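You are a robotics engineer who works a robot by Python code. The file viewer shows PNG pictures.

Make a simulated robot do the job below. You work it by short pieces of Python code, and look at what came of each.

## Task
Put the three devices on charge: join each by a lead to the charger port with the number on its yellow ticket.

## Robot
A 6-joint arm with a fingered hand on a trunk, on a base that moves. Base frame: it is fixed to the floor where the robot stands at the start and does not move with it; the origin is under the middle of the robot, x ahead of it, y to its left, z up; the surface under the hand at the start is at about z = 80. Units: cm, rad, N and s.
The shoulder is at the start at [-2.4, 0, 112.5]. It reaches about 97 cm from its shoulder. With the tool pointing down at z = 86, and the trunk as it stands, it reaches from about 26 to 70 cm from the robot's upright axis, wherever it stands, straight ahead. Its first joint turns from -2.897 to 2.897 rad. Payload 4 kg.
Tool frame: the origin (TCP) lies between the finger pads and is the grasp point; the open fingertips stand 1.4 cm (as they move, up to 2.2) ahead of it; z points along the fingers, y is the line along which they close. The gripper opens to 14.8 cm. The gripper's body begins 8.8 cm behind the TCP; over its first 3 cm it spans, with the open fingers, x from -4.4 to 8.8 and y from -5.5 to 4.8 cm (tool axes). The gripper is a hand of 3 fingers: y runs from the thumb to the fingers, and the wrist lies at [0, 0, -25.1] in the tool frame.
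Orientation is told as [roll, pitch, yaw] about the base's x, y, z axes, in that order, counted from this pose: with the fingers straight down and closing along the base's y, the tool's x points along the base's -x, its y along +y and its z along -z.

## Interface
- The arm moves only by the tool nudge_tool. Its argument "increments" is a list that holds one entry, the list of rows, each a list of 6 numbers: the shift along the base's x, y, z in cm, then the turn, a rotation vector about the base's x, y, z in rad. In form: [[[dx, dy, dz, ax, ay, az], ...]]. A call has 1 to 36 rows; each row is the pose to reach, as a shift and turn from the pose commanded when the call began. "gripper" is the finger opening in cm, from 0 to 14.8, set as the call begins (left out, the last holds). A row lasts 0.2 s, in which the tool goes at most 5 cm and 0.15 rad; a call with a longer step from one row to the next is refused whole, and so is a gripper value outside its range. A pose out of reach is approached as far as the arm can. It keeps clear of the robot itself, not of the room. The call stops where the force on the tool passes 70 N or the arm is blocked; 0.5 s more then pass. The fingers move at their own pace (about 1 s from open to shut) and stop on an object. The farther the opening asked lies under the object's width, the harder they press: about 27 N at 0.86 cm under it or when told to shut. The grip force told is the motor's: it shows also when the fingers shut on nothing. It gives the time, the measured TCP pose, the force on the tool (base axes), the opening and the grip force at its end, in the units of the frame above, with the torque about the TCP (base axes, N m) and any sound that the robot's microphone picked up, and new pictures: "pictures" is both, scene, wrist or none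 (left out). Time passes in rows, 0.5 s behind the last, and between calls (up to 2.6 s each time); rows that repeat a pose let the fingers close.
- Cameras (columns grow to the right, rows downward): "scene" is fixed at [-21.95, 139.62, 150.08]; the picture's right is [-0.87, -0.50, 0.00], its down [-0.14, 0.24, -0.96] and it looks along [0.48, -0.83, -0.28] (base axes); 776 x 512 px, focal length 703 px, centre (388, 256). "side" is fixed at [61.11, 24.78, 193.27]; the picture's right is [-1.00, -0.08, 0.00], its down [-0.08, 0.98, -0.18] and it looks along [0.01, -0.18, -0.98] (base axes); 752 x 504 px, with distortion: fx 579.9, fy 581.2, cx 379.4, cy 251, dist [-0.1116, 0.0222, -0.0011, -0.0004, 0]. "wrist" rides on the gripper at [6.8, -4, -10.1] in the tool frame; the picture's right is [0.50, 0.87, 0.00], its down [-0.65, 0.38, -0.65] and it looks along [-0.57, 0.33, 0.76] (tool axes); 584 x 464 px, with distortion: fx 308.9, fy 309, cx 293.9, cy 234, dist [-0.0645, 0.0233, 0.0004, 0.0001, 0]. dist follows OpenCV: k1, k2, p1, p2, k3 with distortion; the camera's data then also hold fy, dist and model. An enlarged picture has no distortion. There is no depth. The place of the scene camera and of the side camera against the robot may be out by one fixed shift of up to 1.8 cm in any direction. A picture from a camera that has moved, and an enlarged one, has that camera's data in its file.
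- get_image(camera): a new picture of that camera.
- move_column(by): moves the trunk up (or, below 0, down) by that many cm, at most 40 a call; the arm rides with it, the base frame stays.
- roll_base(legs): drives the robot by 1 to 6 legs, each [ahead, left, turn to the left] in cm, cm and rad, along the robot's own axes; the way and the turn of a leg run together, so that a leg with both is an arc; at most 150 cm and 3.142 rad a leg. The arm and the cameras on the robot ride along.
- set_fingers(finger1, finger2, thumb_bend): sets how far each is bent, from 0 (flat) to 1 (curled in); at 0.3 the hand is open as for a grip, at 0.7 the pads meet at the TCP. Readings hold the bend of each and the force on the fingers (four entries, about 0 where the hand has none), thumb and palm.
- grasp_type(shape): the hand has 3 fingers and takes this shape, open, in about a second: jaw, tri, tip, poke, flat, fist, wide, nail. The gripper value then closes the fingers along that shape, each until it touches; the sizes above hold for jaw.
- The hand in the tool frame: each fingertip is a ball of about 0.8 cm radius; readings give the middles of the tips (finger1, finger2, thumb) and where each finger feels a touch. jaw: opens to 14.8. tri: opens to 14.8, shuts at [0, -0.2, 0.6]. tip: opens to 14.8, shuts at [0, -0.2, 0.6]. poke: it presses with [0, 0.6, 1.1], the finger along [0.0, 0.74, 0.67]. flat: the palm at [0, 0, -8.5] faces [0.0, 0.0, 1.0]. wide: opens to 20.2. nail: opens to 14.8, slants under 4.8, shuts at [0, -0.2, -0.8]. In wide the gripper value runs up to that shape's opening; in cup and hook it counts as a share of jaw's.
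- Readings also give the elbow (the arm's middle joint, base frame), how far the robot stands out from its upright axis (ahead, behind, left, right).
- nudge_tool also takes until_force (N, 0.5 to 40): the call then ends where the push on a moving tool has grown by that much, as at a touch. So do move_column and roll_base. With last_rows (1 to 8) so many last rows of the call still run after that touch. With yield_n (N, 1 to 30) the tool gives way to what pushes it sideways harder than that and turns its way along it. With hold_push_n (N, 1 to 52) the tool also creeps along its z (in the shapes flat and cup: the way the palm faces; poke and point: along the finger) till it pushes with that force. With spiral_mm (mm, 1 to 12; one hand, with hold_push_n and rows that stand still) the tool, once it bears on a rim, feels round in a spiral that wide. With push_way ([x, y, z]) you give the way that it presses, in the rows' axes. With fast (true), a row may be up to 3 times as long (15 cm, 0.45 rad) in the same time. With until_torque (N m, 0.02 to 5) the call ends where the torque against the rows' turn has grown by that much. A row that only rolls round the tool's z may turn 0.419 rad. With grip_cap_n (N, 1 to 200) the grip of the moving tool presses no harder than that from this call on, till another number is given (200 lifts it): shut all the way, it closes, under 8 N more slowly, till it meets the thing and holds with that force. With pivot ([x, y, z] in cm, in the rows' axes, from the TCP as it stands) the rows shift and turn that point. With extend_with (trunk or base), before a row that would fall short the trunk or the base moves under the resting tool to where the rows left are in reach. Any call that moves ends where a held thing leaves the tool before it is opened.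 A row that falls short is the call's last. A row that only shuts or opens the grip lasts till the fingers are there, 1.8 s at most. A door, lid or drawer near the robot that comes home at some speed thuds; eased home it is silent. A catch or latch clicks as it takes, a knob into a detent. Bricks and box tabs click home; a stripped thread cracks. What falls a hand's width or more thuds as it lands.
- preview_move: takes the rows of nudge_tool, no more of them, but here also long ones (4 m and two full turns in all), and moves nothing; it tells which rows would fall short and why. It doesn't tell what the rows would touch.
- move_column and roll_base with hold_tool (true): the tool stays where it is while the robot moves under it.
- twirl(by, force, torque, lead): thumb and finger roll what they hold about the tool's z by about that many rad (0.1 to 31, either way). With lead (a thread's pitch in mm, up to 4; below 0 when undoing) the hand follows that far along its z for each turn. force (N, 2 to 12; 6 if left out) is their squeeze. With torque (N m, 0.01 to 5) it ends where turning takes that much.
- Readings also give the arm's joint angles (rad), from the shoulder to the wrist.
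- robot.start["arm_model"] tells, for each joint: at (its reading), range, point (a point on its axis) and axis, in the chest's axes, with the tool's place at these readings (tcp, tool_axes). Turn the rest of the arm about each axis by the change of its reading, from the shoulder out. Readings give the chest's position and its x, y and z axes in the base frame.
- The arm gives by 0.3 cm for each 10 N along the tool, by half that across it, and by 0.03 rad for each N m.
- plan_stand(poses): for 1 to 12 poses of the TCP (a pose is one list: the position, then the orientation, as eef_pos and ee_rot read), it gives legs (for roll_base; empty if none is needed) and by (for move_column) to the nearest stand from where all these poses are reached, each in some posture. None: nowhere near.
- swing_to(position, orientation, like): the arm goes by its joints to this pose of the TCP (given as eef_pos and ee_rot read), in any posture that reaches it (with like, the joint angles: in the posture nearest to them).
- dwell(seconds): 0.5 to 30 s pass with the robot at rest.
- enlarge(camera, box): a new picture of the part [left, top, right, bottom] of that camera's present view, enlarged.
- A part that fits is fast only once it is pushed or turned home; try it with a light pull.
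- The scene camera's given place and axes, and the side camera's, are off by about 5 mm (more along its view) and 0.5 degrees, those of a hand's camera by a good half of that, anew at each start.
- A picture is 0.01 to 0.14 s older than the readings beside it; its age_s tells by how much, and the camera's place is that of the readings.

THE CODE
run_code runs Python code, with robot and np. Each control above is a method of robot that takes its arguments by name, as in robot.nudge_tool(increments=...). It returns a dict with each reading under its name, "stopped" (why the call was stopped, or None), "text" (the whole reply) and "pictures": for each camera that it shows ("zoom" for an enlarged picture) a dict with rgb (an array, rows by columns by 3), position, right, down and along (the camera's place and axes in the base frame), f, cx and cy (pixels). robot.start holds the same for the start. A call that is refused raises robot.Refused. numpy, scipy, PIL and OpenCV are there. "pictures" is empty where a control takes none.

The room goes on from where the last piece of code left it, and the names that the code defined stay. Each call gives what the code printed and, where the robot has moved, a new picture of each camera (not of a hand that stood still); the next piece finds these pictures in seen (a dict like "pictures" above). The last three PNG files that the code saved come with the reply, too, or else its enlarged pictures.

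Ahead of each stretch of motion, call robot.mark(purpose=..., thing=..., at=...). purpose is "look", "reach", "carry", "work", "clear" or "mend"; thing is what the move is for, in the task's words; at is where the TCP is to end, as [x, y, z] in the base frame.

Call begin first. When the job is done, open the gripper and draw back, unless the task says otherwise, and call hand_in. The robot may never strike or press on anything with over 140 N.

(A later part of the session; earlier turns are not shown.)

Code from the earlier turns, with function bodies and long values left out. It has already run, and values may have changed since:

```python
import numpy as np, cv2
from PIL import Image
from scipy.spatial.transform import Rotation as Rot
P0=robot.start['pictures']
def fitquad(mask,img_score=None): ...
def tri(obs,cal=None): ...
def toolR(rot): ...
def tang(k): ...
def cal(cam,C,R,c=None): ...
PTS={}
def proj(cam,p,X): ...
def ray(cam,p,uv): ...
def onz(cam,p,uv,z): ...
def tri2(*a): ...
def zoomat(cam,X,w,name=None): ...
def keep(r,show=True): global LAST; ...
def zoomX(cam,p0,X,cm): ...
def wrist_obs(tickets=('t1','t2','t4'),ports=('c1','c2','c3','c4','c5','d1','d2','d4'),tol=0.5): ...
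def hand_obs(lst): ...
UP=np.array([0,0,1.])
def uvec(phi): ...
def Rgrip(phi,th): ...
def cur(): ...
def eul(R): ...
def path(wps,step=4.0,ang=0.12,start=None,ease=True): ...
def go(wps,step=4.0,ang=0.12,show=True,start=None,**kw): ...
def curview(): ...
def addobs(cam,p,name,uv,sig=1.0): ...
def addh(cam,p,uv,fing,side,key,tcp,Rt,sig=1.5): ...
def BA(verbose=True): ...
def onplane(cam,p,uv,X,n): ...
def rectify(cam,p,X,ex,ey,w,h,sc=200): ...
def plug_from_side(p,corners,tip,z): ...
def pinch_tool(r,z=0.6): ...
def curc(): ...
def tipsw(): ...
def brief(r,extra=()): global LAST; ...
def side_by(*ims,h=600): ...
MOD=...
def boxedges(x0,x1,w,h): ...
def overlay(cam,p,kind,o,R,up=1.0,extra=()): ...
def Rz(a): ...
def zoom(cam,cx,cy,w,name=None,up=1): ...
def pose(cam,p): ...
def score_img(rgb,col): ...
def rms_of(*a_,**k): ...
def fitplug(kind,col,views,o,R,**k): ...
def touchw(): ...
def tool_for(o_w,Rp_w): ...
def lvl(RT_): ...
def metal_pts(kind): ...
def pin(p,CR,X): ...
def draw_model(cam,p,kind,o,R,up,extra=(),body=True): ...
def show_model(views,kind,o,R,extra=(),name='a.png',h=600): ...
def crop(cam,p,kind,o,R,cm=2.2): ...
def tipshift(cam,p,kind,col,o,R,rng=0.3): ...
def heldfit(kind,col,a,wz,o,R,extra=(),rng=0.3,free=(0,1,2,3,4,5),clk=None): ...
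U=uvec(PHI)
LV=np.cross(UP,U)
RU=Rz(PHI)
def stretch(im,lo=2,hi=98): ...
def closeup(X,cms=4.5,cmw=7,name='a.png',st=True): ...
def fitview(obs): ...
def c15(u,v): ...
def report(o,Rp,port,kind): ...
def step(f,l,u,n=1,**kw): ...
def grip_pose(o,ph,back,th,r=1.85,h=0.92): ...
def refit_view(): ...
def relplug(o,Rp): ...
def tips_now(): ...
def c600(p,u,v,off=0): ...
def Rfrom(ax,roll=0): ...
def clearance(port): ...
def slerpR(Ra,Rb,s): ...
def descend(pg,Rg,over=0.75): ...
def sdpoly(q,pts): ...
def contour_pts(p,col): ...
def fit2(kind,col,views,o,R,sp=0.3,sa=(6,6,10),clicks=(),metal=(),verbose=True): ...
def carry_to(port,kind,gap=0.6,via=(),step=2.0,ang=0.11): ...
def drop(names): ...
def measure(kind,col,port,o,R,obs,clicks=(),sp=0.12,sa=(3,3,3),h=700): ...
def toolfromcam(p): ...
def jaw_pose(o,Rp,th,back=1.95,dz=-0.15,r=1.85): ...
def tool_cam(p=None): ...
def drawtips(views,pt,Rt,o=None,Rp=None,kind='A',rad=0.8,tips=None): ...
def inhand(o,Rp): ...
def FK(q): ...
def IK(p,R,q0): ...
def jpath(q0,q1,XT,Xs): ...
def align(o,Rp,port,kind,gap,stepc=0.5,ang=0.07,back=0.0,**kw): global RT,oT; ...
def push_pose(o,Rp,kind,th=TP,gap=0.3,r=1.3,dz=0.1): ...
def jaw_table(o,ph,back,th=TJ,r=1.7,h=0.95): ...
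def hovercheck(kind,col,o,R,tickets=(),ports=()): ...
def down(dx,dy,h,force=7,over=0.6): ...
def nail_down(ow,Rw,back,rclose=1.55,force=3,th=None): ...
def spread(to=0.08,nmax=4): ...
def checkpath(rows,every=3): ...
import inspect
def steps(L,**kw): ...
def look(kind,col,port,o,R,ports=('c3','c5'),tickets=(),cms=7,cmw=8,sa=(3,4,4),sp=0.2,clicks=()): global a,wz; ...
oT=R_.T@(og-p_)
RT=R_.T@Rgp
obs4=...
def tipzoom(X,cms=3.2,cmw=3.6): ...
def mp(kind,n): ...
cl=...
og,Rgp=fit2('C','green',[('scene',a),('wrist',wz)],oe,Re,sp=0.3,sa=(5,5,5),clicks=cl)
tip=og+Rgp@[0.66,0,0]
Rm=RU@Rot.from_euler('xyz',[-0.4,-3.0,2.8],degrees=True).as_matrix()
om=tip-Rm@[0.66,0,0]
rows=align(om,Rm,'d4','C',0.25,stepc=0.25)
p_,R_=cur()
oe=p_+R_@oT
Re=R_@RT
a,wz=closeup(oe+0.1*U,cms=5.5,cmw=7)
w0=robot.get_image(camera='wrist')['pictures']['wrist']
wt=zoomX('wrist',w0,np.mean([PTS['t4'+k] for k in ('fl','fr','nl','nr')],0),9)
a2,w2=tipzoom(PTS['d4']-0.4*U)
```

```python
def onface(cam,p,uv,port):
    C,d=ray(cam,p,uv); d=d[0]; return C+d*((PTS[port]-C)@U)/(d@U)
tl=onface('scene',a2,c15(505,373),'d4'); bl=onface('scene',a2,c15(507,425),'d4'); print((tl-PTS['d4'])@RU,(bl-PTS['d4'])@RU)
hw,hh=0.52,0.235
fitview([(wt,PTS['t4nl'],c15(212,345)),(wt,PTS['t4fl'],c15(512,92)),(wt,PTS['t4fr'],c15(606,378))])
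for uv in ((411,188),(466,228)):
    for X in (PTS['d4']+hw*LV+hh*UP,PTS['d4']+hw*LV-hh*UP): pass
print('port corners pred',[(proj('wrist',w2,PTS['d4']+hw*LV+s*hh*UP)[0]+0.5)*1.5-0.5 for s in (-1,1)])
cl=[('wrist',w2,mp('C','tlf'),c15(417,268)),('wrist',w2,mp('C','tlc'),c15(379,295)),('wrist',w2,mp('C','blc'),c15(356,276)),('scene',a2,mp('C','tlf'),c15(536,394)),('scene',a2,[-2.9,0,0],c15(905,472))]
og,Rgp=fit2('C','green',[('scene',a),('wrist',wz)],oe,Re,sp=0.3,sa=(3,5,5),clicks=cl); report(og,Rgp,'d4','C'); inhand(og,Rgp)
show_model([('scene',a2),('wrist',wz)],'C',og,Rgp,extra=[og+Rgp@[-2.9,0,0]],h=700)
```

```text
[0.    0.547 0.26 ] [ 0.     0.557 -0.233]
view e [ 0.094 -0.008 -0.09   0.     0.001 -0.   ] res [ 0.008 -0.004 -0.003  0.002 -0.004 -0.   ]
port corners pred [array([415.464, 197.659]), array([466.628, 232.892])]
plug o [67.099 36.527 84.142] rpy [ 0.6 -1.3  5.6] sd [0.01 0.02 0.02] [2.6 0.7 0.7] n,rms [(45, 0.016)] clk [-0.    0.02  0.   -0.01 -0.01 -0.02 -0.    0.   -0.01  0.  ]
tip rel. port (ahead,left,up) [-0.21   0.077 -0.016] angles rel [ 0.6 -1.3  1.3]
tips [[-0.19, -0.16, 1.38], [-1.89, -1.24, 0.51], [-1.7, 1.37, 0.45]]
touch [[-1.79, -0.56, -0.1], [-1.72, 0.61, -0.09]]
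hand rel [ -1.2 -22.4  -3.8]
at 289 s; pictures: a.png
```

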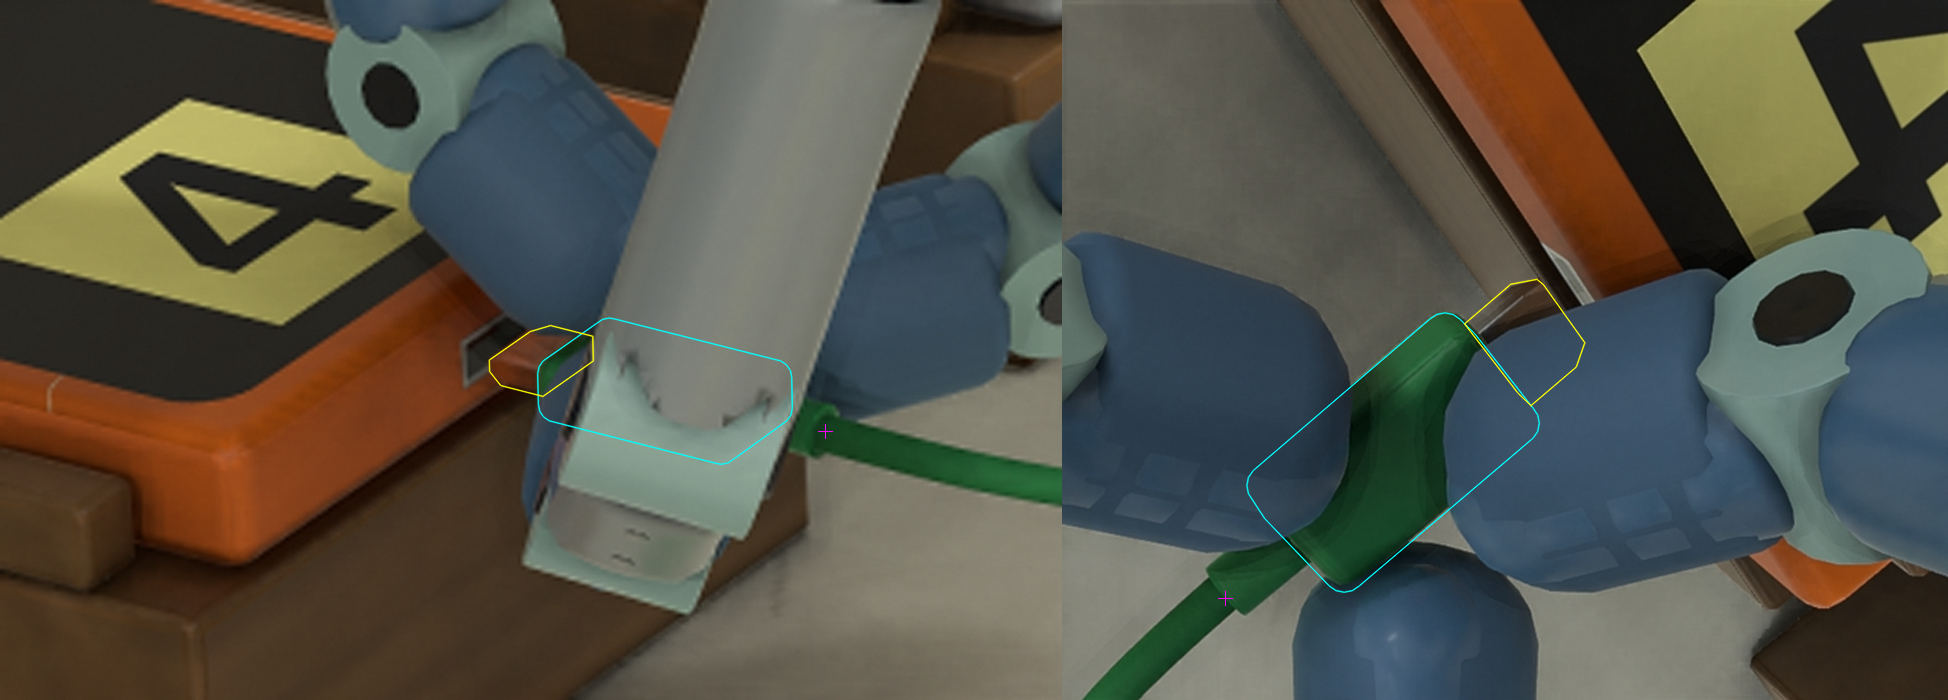

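```python
robot.mark(purpose='work',thing='green lead: plug its small end into the orange device',at=[float(v) for v in cur()[0]+0.87*U])
r=steps([(0.08,-0.05,0.01),(0.18,-0.08,0.02),(0.3,-0.08,0.02),(0.42,-0.08,0.02),(0.52,-0.08,0.02)],until_force=2.5)
def shots(port,tick,X=None):
    global a,wz,wt,a2,w2,oe,Re
    p_,R_=cur(); oe=p_+R_@oT; Re=R_@RT
    a,wz=closeup(oe+0.1*U,cms=5.5,cmw=7)
    w0=robot.get_image(camera='wrist')['pictures']['wrist']
    wt=zoomX('wrist',w0,np.mean([PTS[tick+k] for k in ('fl','fr','nl','nr')],0),9)
    Image.fromarray(cv2.resize(wt['rgb'],None,fx=1.5,fy=1.5,interpolation=cv2.INTER_CUBIC)).save('b.png')
    a2,w2=tipzoom(PTS[port]-0.6*U if X is None else X,cmw=4.5)
shots('d4','t4')
```

```text
{'t': 290.3, 'eef_pos': [66.62, 36.17, 84.24], 'ee_rot': [0.222, 0.353, -2.554], 'contact_force': [-2.1, -0.7, 0.1], 'wrist_torque': [-0.01, -0.02, -0.02], 'gripper_force': 2.5, 'bend': [0.74, 0.71, 0.59], 'finger forces': [0.0, 2.6, 0.0, 0.1, 2.7, 0.0], 'fingertips': [[0.91, 0.62, -0.95], [-1.27, 0.73, -0.74], [0.03, -1.54, -0.73]], 'touch': [None, [-1.09, 0.15, -0.12], [-0.55, -0.99, -0.19]]}
at 290 s; pictures: scene, wrist, side, b.png, s.png, w.png
```

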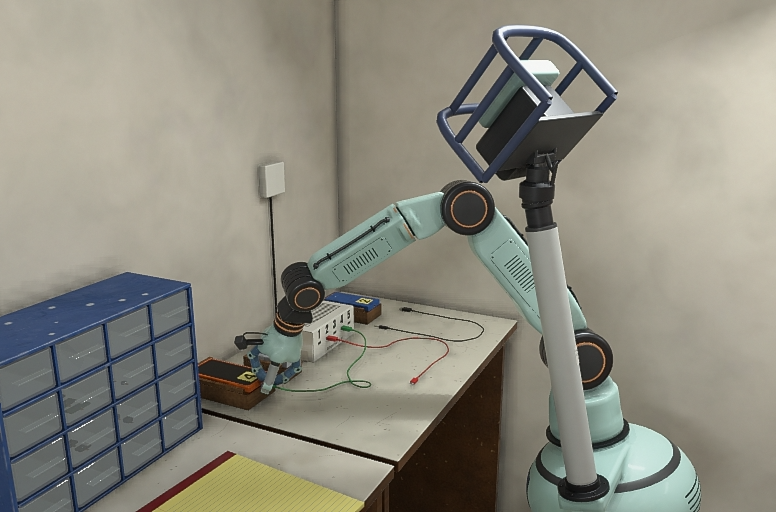

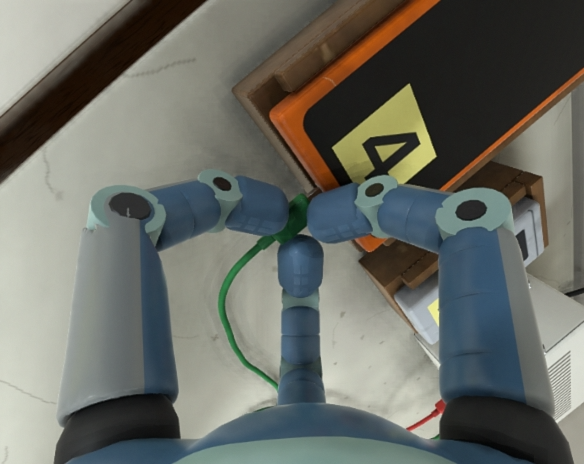

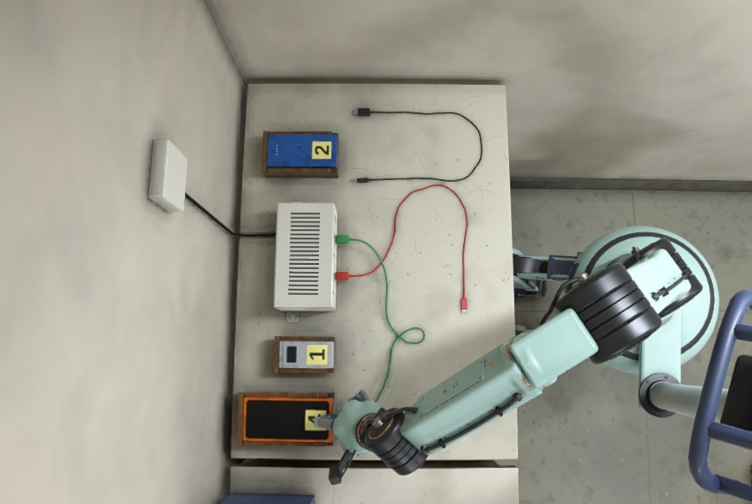

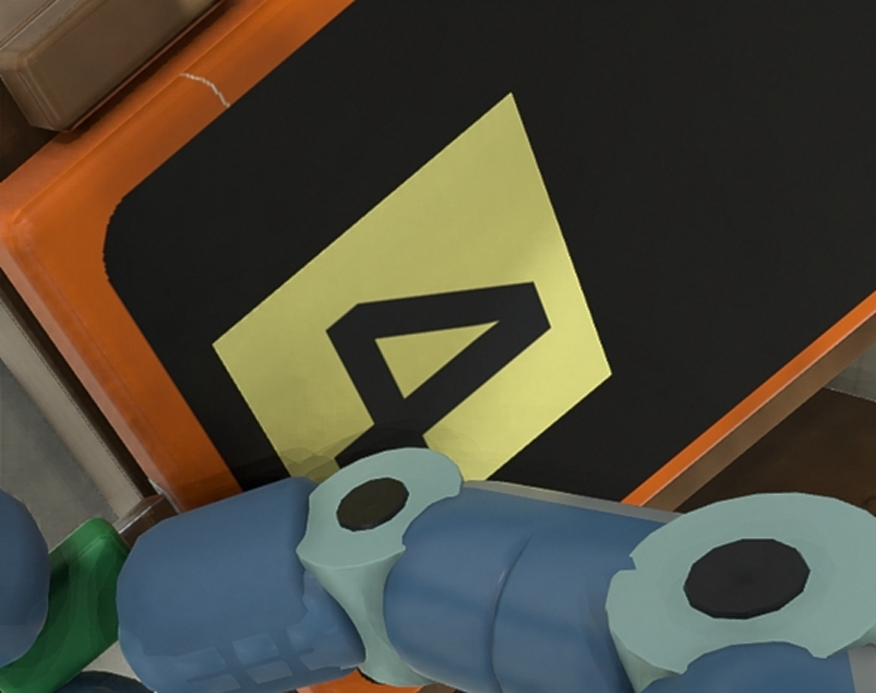

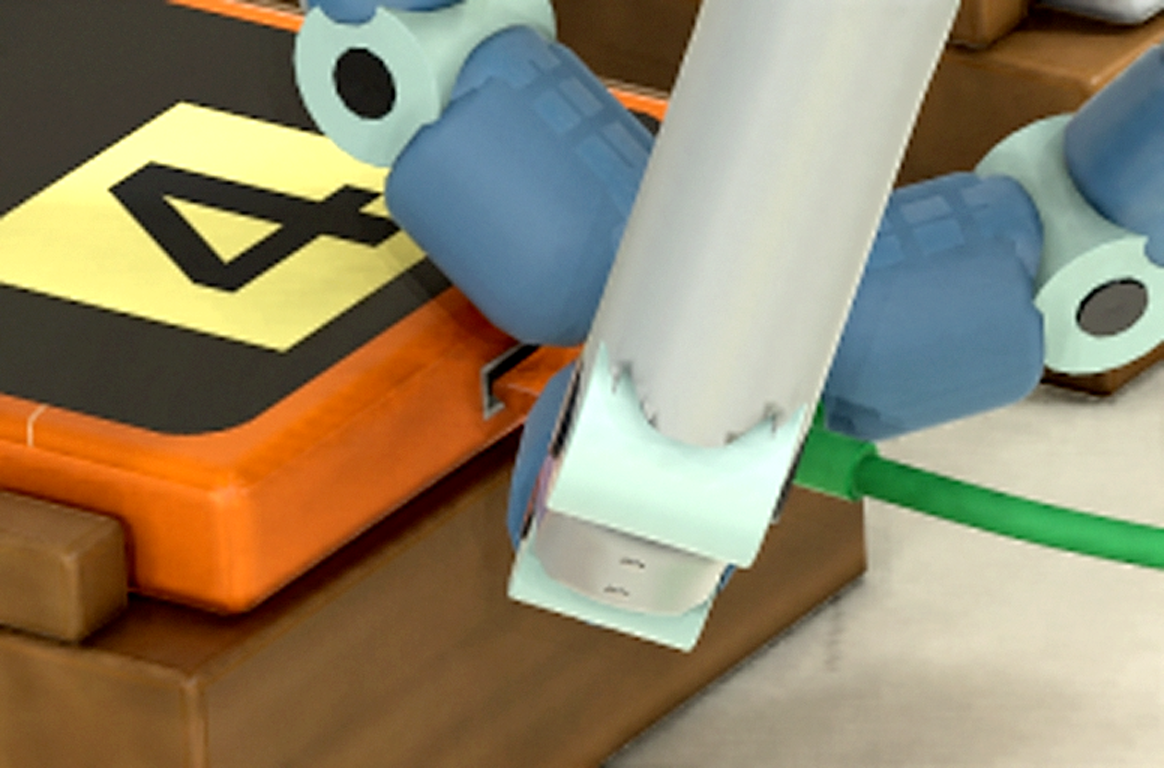

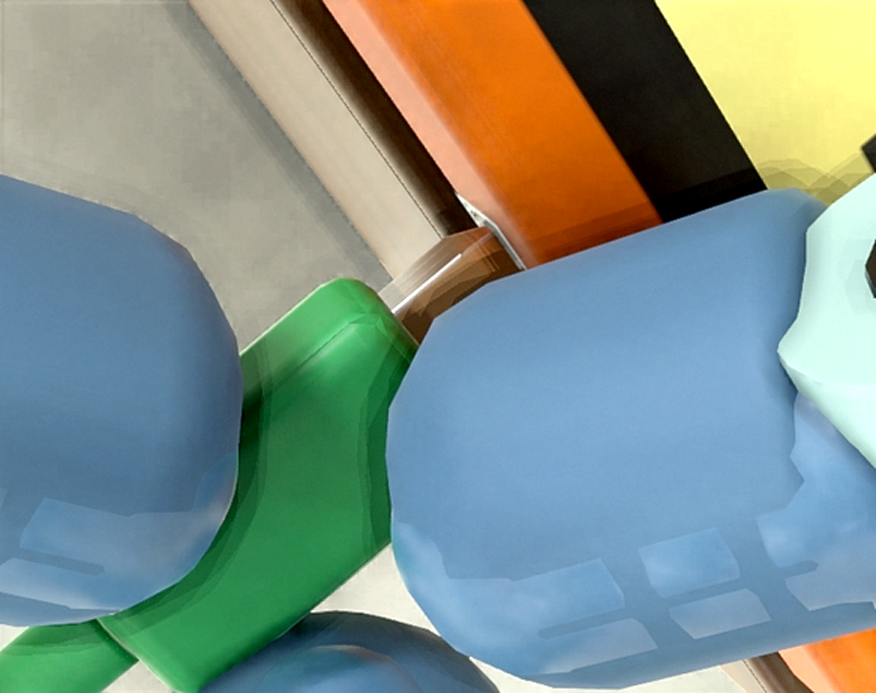

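```python
fitview([(wt,PTS['t4nl'],c15(212,345)),(wt,PTS['t4fl'],c15(512,93)),(wt,PTS['t4fr'],c15(612,374))])
hw,hh=0.55,0.245
print('port corners pred',[(proj('wrist',w2,PTS['d4']+hw*LV+s*hh*UP)[0]+0.5)*1.5-0.5 for s in (-1,1)])
cl=[('wrist',w2,mp('C','tlf'),c15(493,233)),('wrist',w2,mp('C','tlc'),c15(461,255)),('wrist',w2,mp('C','blc'),c15(443,238)),('scene',a2,mp('C','tlf'),c15(493,386)),('scene',a2,[-2.9,0,0],c15(868,470))]
og,Rgp=fit2('C','green',[('scene',a),('wrist',wz)],oe-0.2*U,Re,sp=0.3,sa=(3,5,5),clicks=cl); report(og,Rgp,'d4','C'); inhand(og,Rgp)
show_model([('scene',a2),('wrist',wz)],'C',og,Rgp,extra=[og+Rgp@[-2.9,0,0]],h=700)
```

```text
view e [ 0.037  0.023 -0.047 -0.     0.    -0.   ] res [ 0.006 -0.005 -0.005 -0.003 -0.002  0.007]
port corners pred [array([453.191, 193.743]), array([492.997, 224.62 ])]
plug o [67.336 36.504 84.107] rpy [ 0.7 -2.9  6.5] sd [0.01 0.02 0.02] [2.4 0.7 0.8] n,rms [(43, 0.016)] clk [-0.    0.    0.01 -0.02  0.   -0.03  0.04 -0.01  0.    0.  ]
tip rel. port (ahead,left,up) [ 0.024  0.047 -0.033] angles rel [ 0.7 -2.9  2.2]
tips [[0.13, -0.2, 1.45], [-1.61, -1.25, 0.62], [-1.38, 1.36, 0.55]]
touch [[-1.46, -0.68, -0.02], [-1.47, 0.58, -0.02]]
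hand rel [ -1.4 -20.9  -4.7]
at 290 s; pictures: a.png
```

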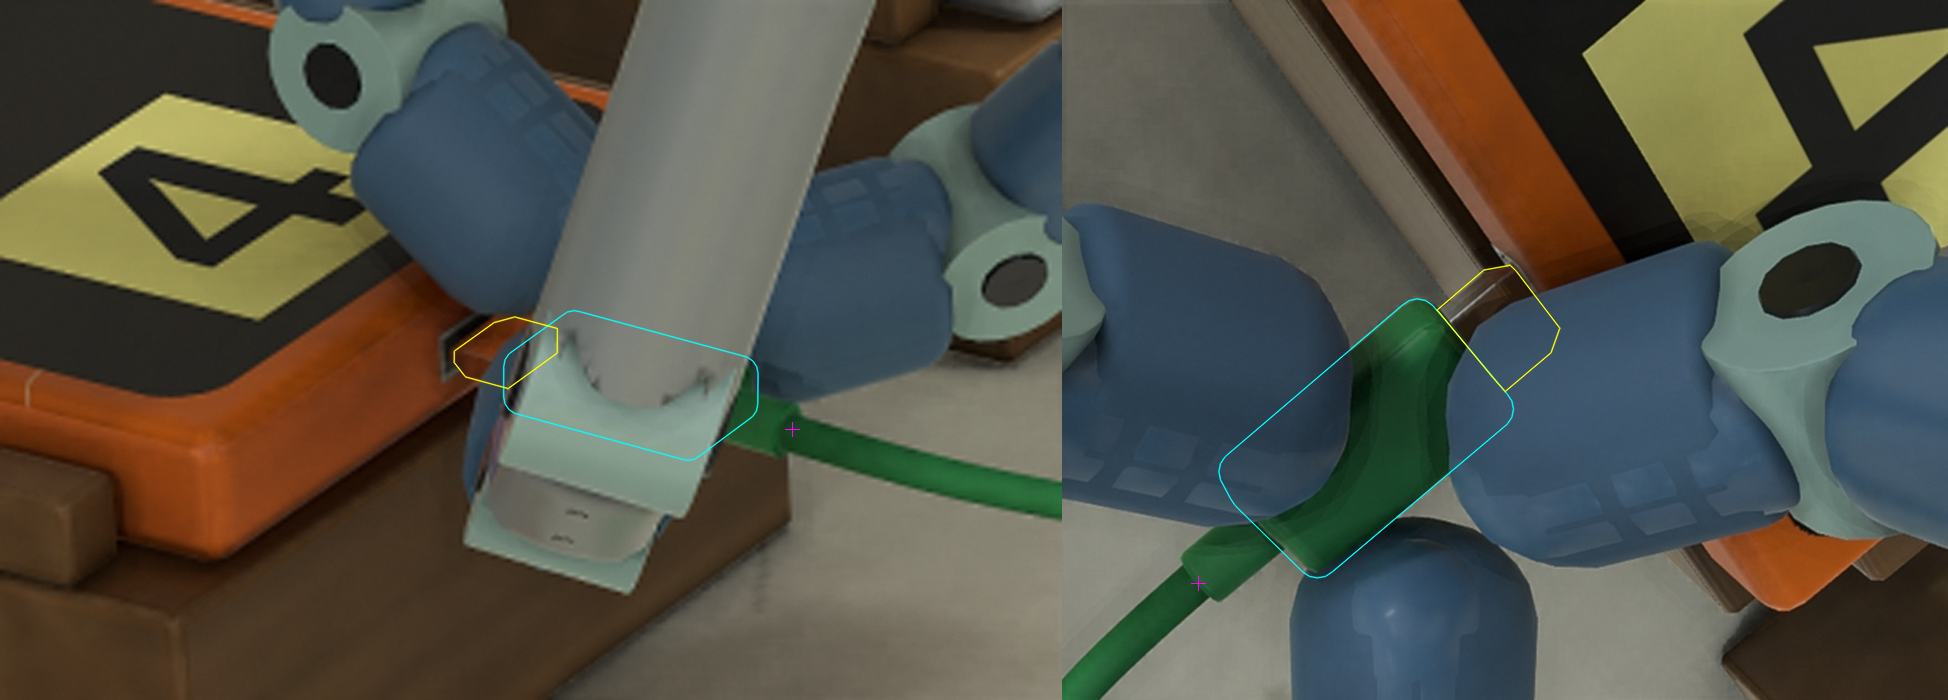

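```python
def cropshow(items,name='a.png',up=8,half=(60,45),gamma=0.7):
    ims=[]
    for cam,p,X,segs in items:
        c=proj(cam,p,X)[0]; hx,hy=half if cam=='scene' else (half[0]*2,half[1]*2); u_=up if cam=='scene' else up/2
        x0,y0=int(c[0]-hx),int(c[1]-hy)
        im=p['rgb'][max(y0,0):y0+2*hy,max(x0,0):x0+2*hx]; im=stretch((np.clip(im/255.,0,1)**gamma*255).astype(np.uint8))
        im=cv2.resize(im,None,fx=u_,fy=u_,interpolation=cv2.INTER_CUBIC); im2=im.copy()
        for P,col in segs:
            q=(proj(cam,p,np.array(P))-[max(x0,0),max(y0,0)]+0.5)*u_-0.5
            cv2.polylines(im2,[np.round(q*16).astype(np.int32)],False,col,1,cv2.LINE_AA,4)
        ims.append(np.vstack([im,im2]))
    h=min(i.shape[0] for i in ims); Image.fromarray(np.hstack([i[:h] for i in ims])).save(name)
def segs_for(kind,o,R,port,hw,hh):
    S=[([PTS[port]+a_*hw*LV+b_*hh*UP for a_,b_ in ((1,1),(-1,1),(-1,-1),(1,-1),(1,1))],(0,255,255))]
    for L in (('tlb','tlc','tlf','trf','trc','trb'),('blb','blc','blf','tlf'),('blc','tlc','trc')):
        S.append(([o+R@np.array(mp(kind,n)) for n in L],(255,255,0)))
    return S
# average several enlargements to cut the grain
def avgzoom(cam,X,cm,n=5):
    p0=P0[cam] if cam!='wrist' else robot.get_image(camera='wrist')['pictures']['wrist']
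    ps=[zoomX(cam,p0,X,cm) for i in range(n)]; p=dict(ps[0]); p['rgb']=np.mean([q['rgb'] for q in ps],0).astype(np.uint8); return p
a3=avgzoom('scene',PTS['d4'],3); w3=avgzoom('wrist',PTS['d4']-0.2*U,3.4,3)
S=segs_for('C',og,Rgp,'d4',0.55,0.245)
cropshow([('scene',a3,PTS['d4'],S),('wrist',w3,PTS['d4']+0.2*LV-0.2*U,S)])
```

```text
at 290 s; pictures: a.png
```

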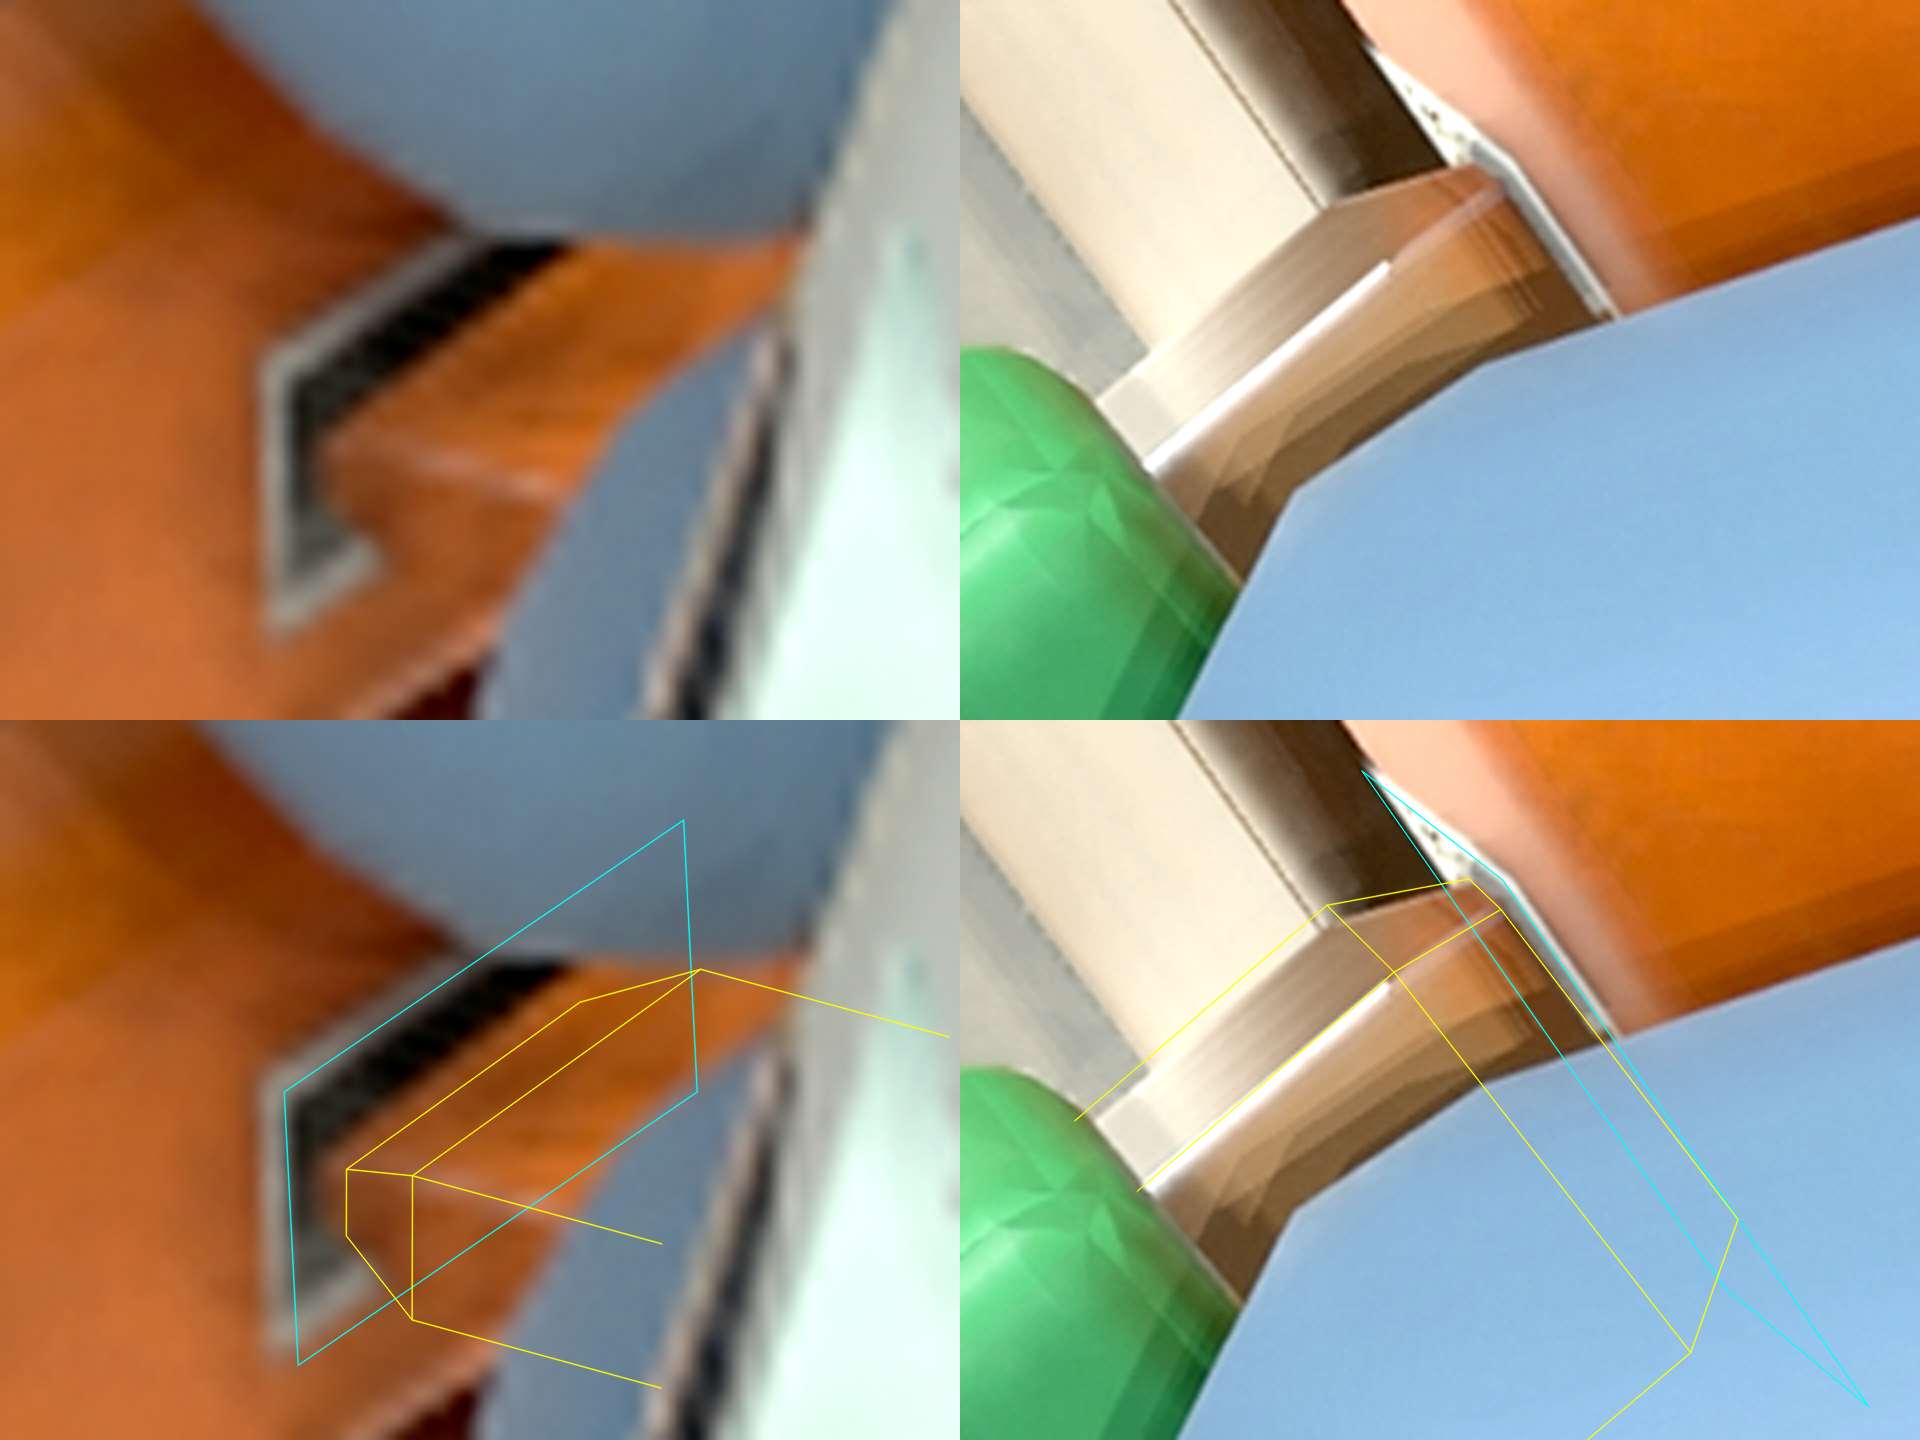

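```python
og_=og+[0,0,-0.012]
Rm=slerpR(RU,Rgp,0.75); tip=og_+Rgp@[0.66,0,0]; om=tip-Rm@[0.66,0,0]
rows=align(om,Rm,'d4','C',0.13,stepc=0.05,back=0.1)
p_,R_=tool_cam(); oT=R_.T@(og_-p_); RT=R_.T@Rgp
print(np.round(np.array(rows)[:,:3]@RU,2))
r=brief(robot.nudge_tool(increments=[rows]))
shots('d4','t4')
```

```text
n 4 q end [-0.622  0.378  0.     1.531 -0.507  0.794  1.948] f1 tip [-0.676 -0.207  1.451]
[[-0.09 -0.    0.02]
 [-0.18 -0.    0.05]
 [-0.18 -0.01  0.07]
 [-0.15 -0.01  0.09]]
{'t': 291.4, 'eef_pos': [66.48, 36.43, 84.26], 'ee_rot': [0.213, 0.314, -2.584], 'contact_force': [0.8, -0.2, 0.0], 'wrist_torque': [-0.01, 0.0, 0.03], 'gripper_force': 2.6, 'bend': [0.74, 0.71, 0.59], 'finger forces': [0.0, 2.6, 0.1, 0.0, 2.6, 0.0], 'fingertips': [[0.91, 0.62, -0.95], [-1.27, 0.73, -0.74], [0.03, -1.54, -0.73]], 'touch': [None, [-1.08, 0.12, -0.13], [-0.52, -0.95, -0.04]]}
at 291 s; pictures: scene, wrist, side, b.png, s.png, w.png
```

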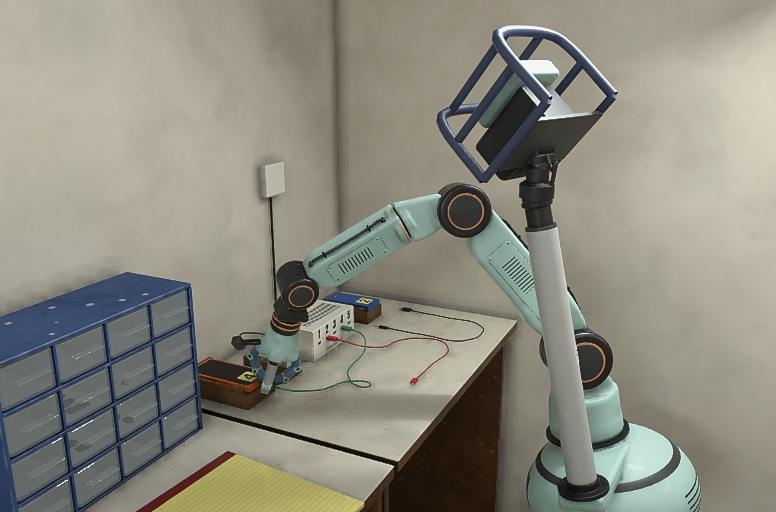

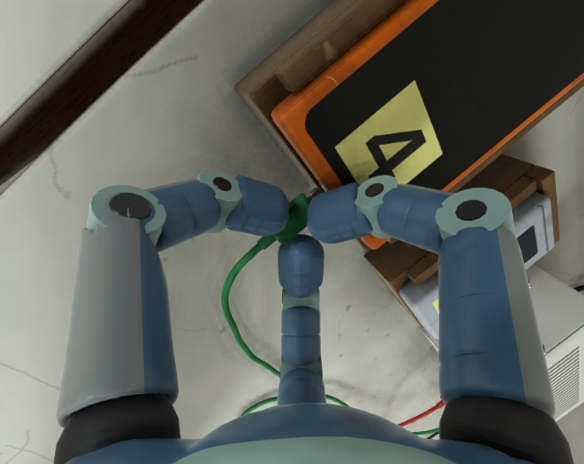

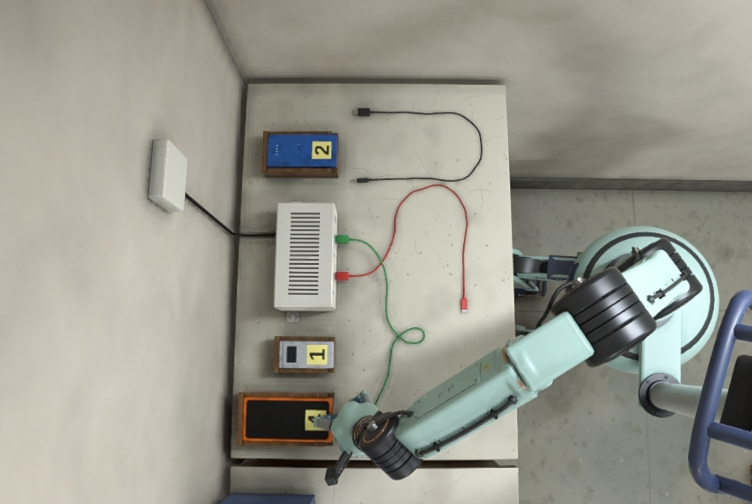

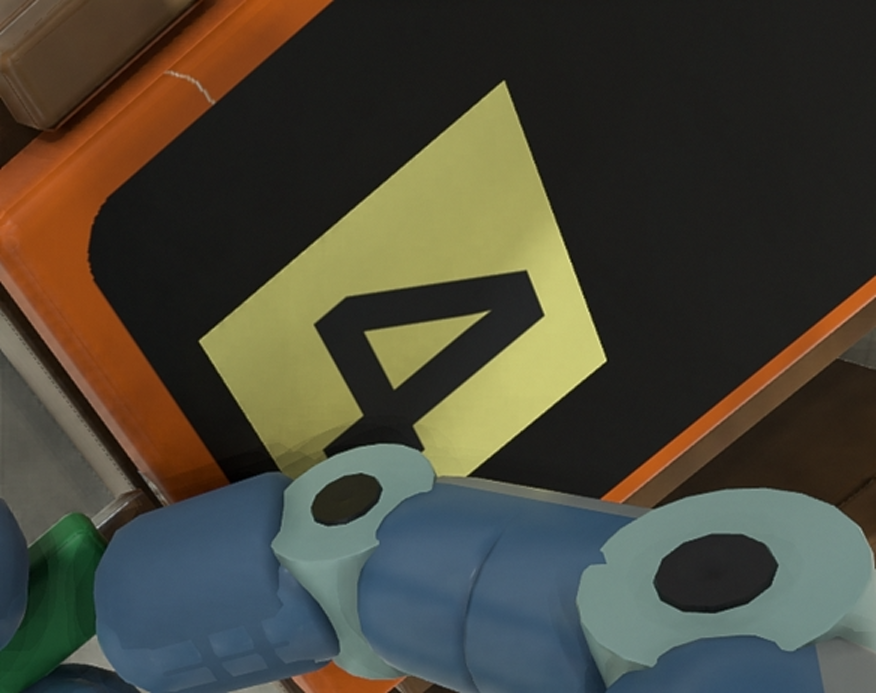

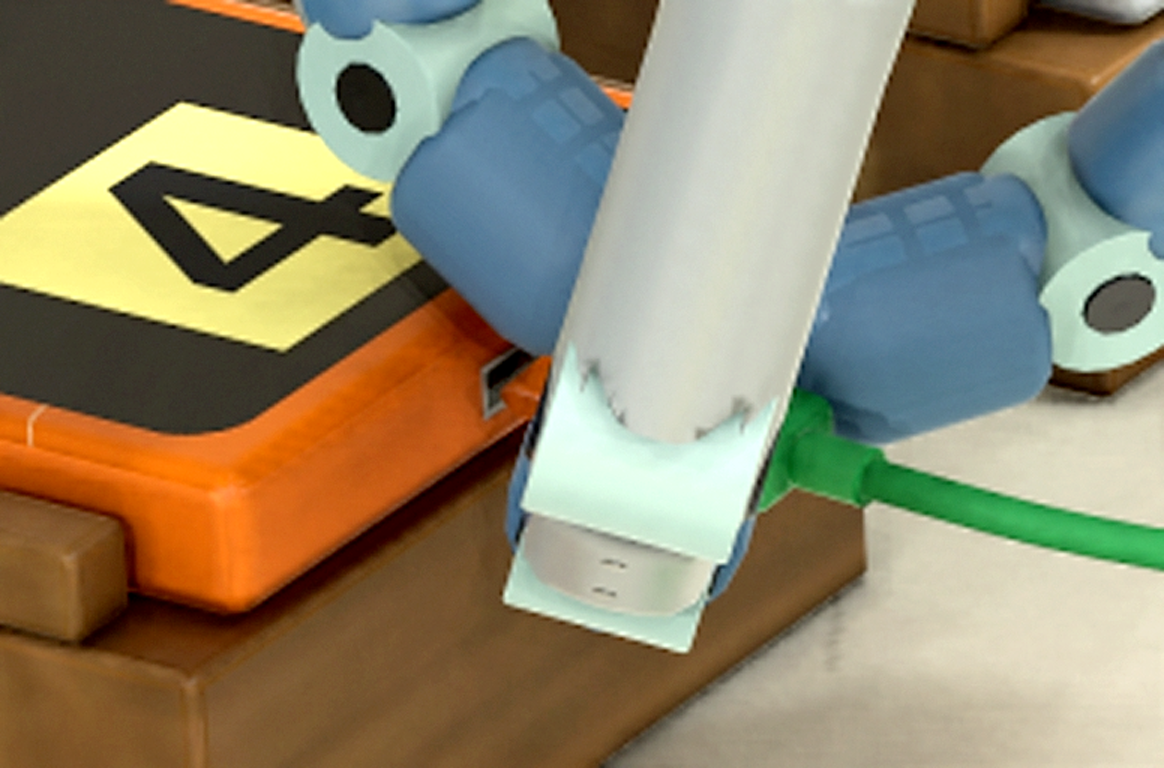

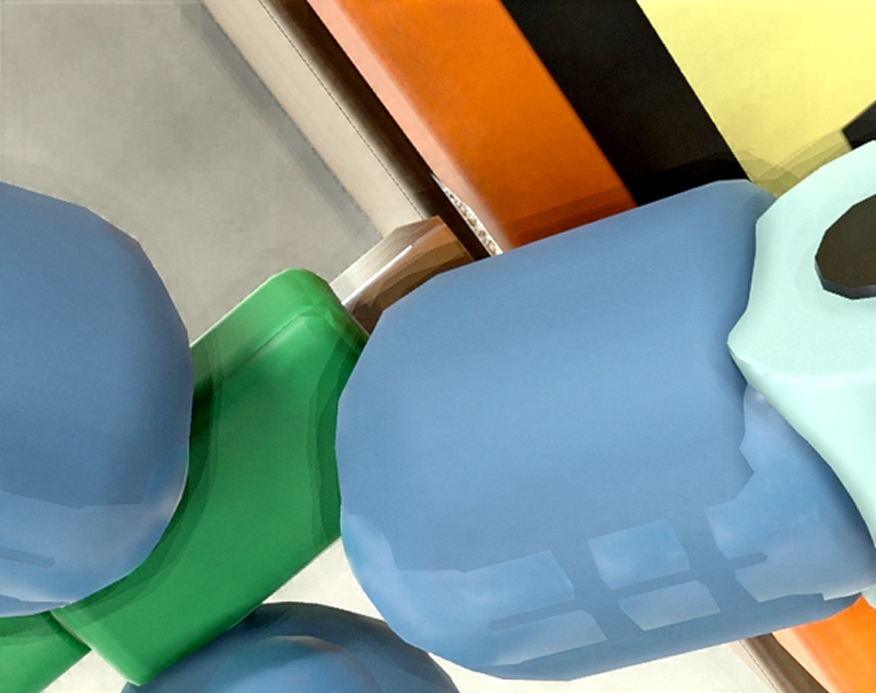

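```python
fitview([(wt,PTS['t4nl'],c15(198,341)),(wt,PTS['t4fl'],c15(505,81)),(wt,PTS['t4fr'],c15(607,360))])
print('port corners pred',[(proj('wrist',w2,PTS['d4']+hw*LV+s*hh*UP)[0]+0.5)*1.5-0.5 for s in (-1,1)])
print('scene pred',[(proj('scene',a2,PTS['d4']+hw*LV+s*hh*UP)[0]+0.5)*1.5-0.5 for s in (-1,1)], (proj('scene',a2,PTS['t4nl'])[0]+0.5)*1.5-0.5)
cl=[('wrist',w2,mp('C','tlf'),c15(444,222)),('wrist',w2,mp('C','tlc'),c15(411,245)),('wrist',w2,mp('C','blc'),c15(395,229)),('scene',a2,mp('C','tlf'),c15(501,389)),('scene',a2,[-2.9,0,0],c15(875,476))]
og,Rgp=fit2('C','green',[('scene',a),('wrist',wz)],oe,Re,sp=0.3,sa=(3,5,5),clicks=cl); report(og,Rgp,'d4','C'); inhand(og,Rgp)
a3=avgzoom('scene',PTS['d4'],3); w3=avgzoom('wrist',PTS['d4']-0.2*U,3.4,3)
S=segs_for('C',og,Rgp,'d4',0.55,0.245)
cropshow([('scene',a3,PTS['d4'],S),('wrist',w3,PTS['d4']+0.2*LV-0.2*U,S)])
```

```text
view e [ 0.081 -0.121 -0.012  0.     0.    -0.   ] res [ 0.014 -0.    -0.008 -0.005 -0.003  0.006]
port corners pred [array([430.296, 176.166]), array([468.85 , 210.231])]
scene pred [array([488.322, 421.102]), array([485.681, 369.864])] [288.771 351.179]
plug o [67.204 36.577 84.136] rpy [ 0.9 -3.2  6.7] sd [0.01 0.02 0.02] [2.2 0.7 0.8] n,rms [(12, 0.028), (42, 0.018)] clk [ 0.    0.01  0.01 -0.01 -0.   -0.04  0.02 -0.01  0.   -0.  ]
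tip rel. port (ahead,left,up) [-0.102  0.132  0.   ] angles rel [ 0.9 -3.2  2.4]
tips [[0.18, -0.23, 1.35], [-1.62, -1.24, 0.62], [-1.32, 1.36, 0.5]]
touch [[-1.49, -0.65, -0.03], [-1.37, 0.54, -0.18]]
hand rel [ -2.6 -18.5  -6. ]
at 291 s; pictures: a.png
```

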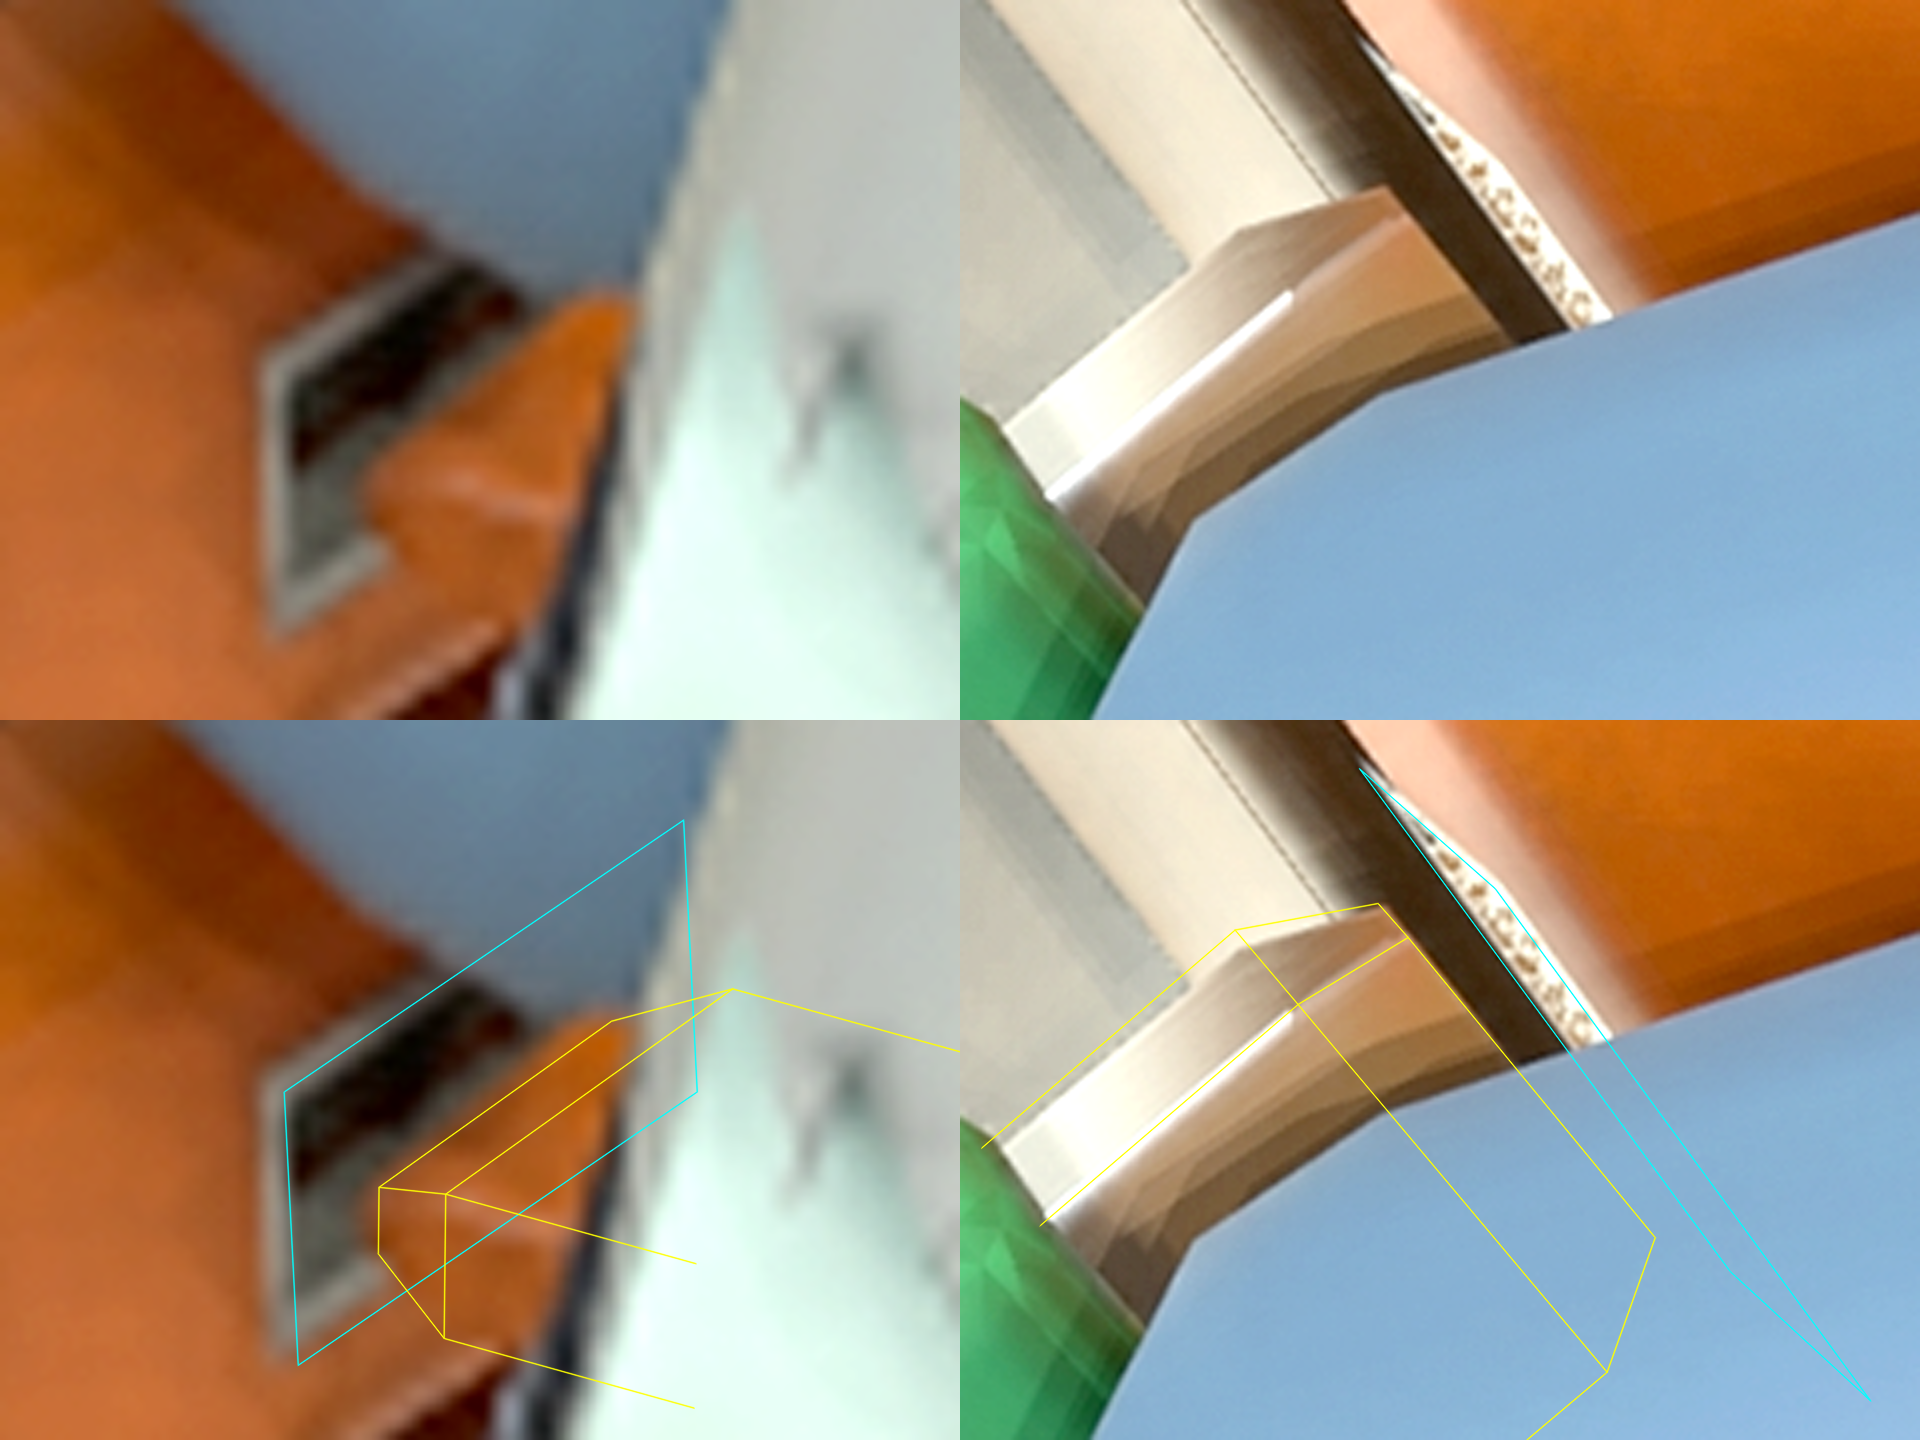

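```python
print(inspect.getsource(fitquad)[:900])
PT0={k:v.copy() for k,v in PTS.items()}
def shiftdev(n,d):
    for k in ['d'+n]+['t'+n+c for c in ('fl','fr','nl','nr')]: PTS[k]=PT0[k]+d
X=np.mean([PT0['t4'+k] for k in ('fl','fr','nl','nr')],0)
ps=avgzoom('scene',X+[0,1,0],7,4); pb=avgzoom('side',X,7,4)
ims=[]
for cam,p in (('scene',ps),('side',pb)):
    im=cv2.resize(p['rgb'],None,fx=1.3,fy=1.3,interpolation=cv2.INTER_CUBIC)
    q=(proj(cam,p,np.array([PT0['t4'+k] for k in ('fl','fr','nr','nl')]))+0.5)*1.3-0.5
    cv2.polylines(im,[np.round(q*16).astype(np.int32)],True,(255,0,255),1,cv2.LINE_AA,4); ims.append(im[:650])
Image.fromarray(np.hstack(ims)).save('b.png')
```

```text
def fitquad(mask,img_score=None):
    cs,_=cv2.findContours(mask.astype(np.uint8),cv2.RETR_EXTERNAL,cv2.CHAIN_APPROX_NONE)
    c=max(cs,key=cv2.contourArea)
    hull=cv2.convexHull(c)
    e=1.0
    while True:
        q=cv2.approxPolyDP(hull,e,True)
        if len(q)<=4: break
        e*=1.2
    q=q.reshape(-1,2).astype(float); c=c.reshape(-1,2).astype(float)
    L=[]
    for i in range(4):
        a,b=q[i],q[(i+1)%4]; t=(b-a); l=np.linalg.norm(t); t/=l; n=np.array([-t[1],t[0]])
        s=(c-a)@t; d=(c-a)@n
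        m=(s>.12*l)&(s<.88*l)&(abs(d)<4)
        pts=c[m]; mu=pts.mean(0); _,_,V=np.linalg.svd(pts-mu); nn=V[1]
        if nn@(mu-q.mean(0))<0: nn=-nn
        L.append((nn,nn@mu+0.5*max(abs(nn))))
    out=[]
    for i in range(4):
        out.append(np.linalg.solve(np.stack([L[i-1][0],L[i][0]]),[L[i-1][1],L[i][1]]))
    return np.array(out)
at 291 s; pictures: b.png
```

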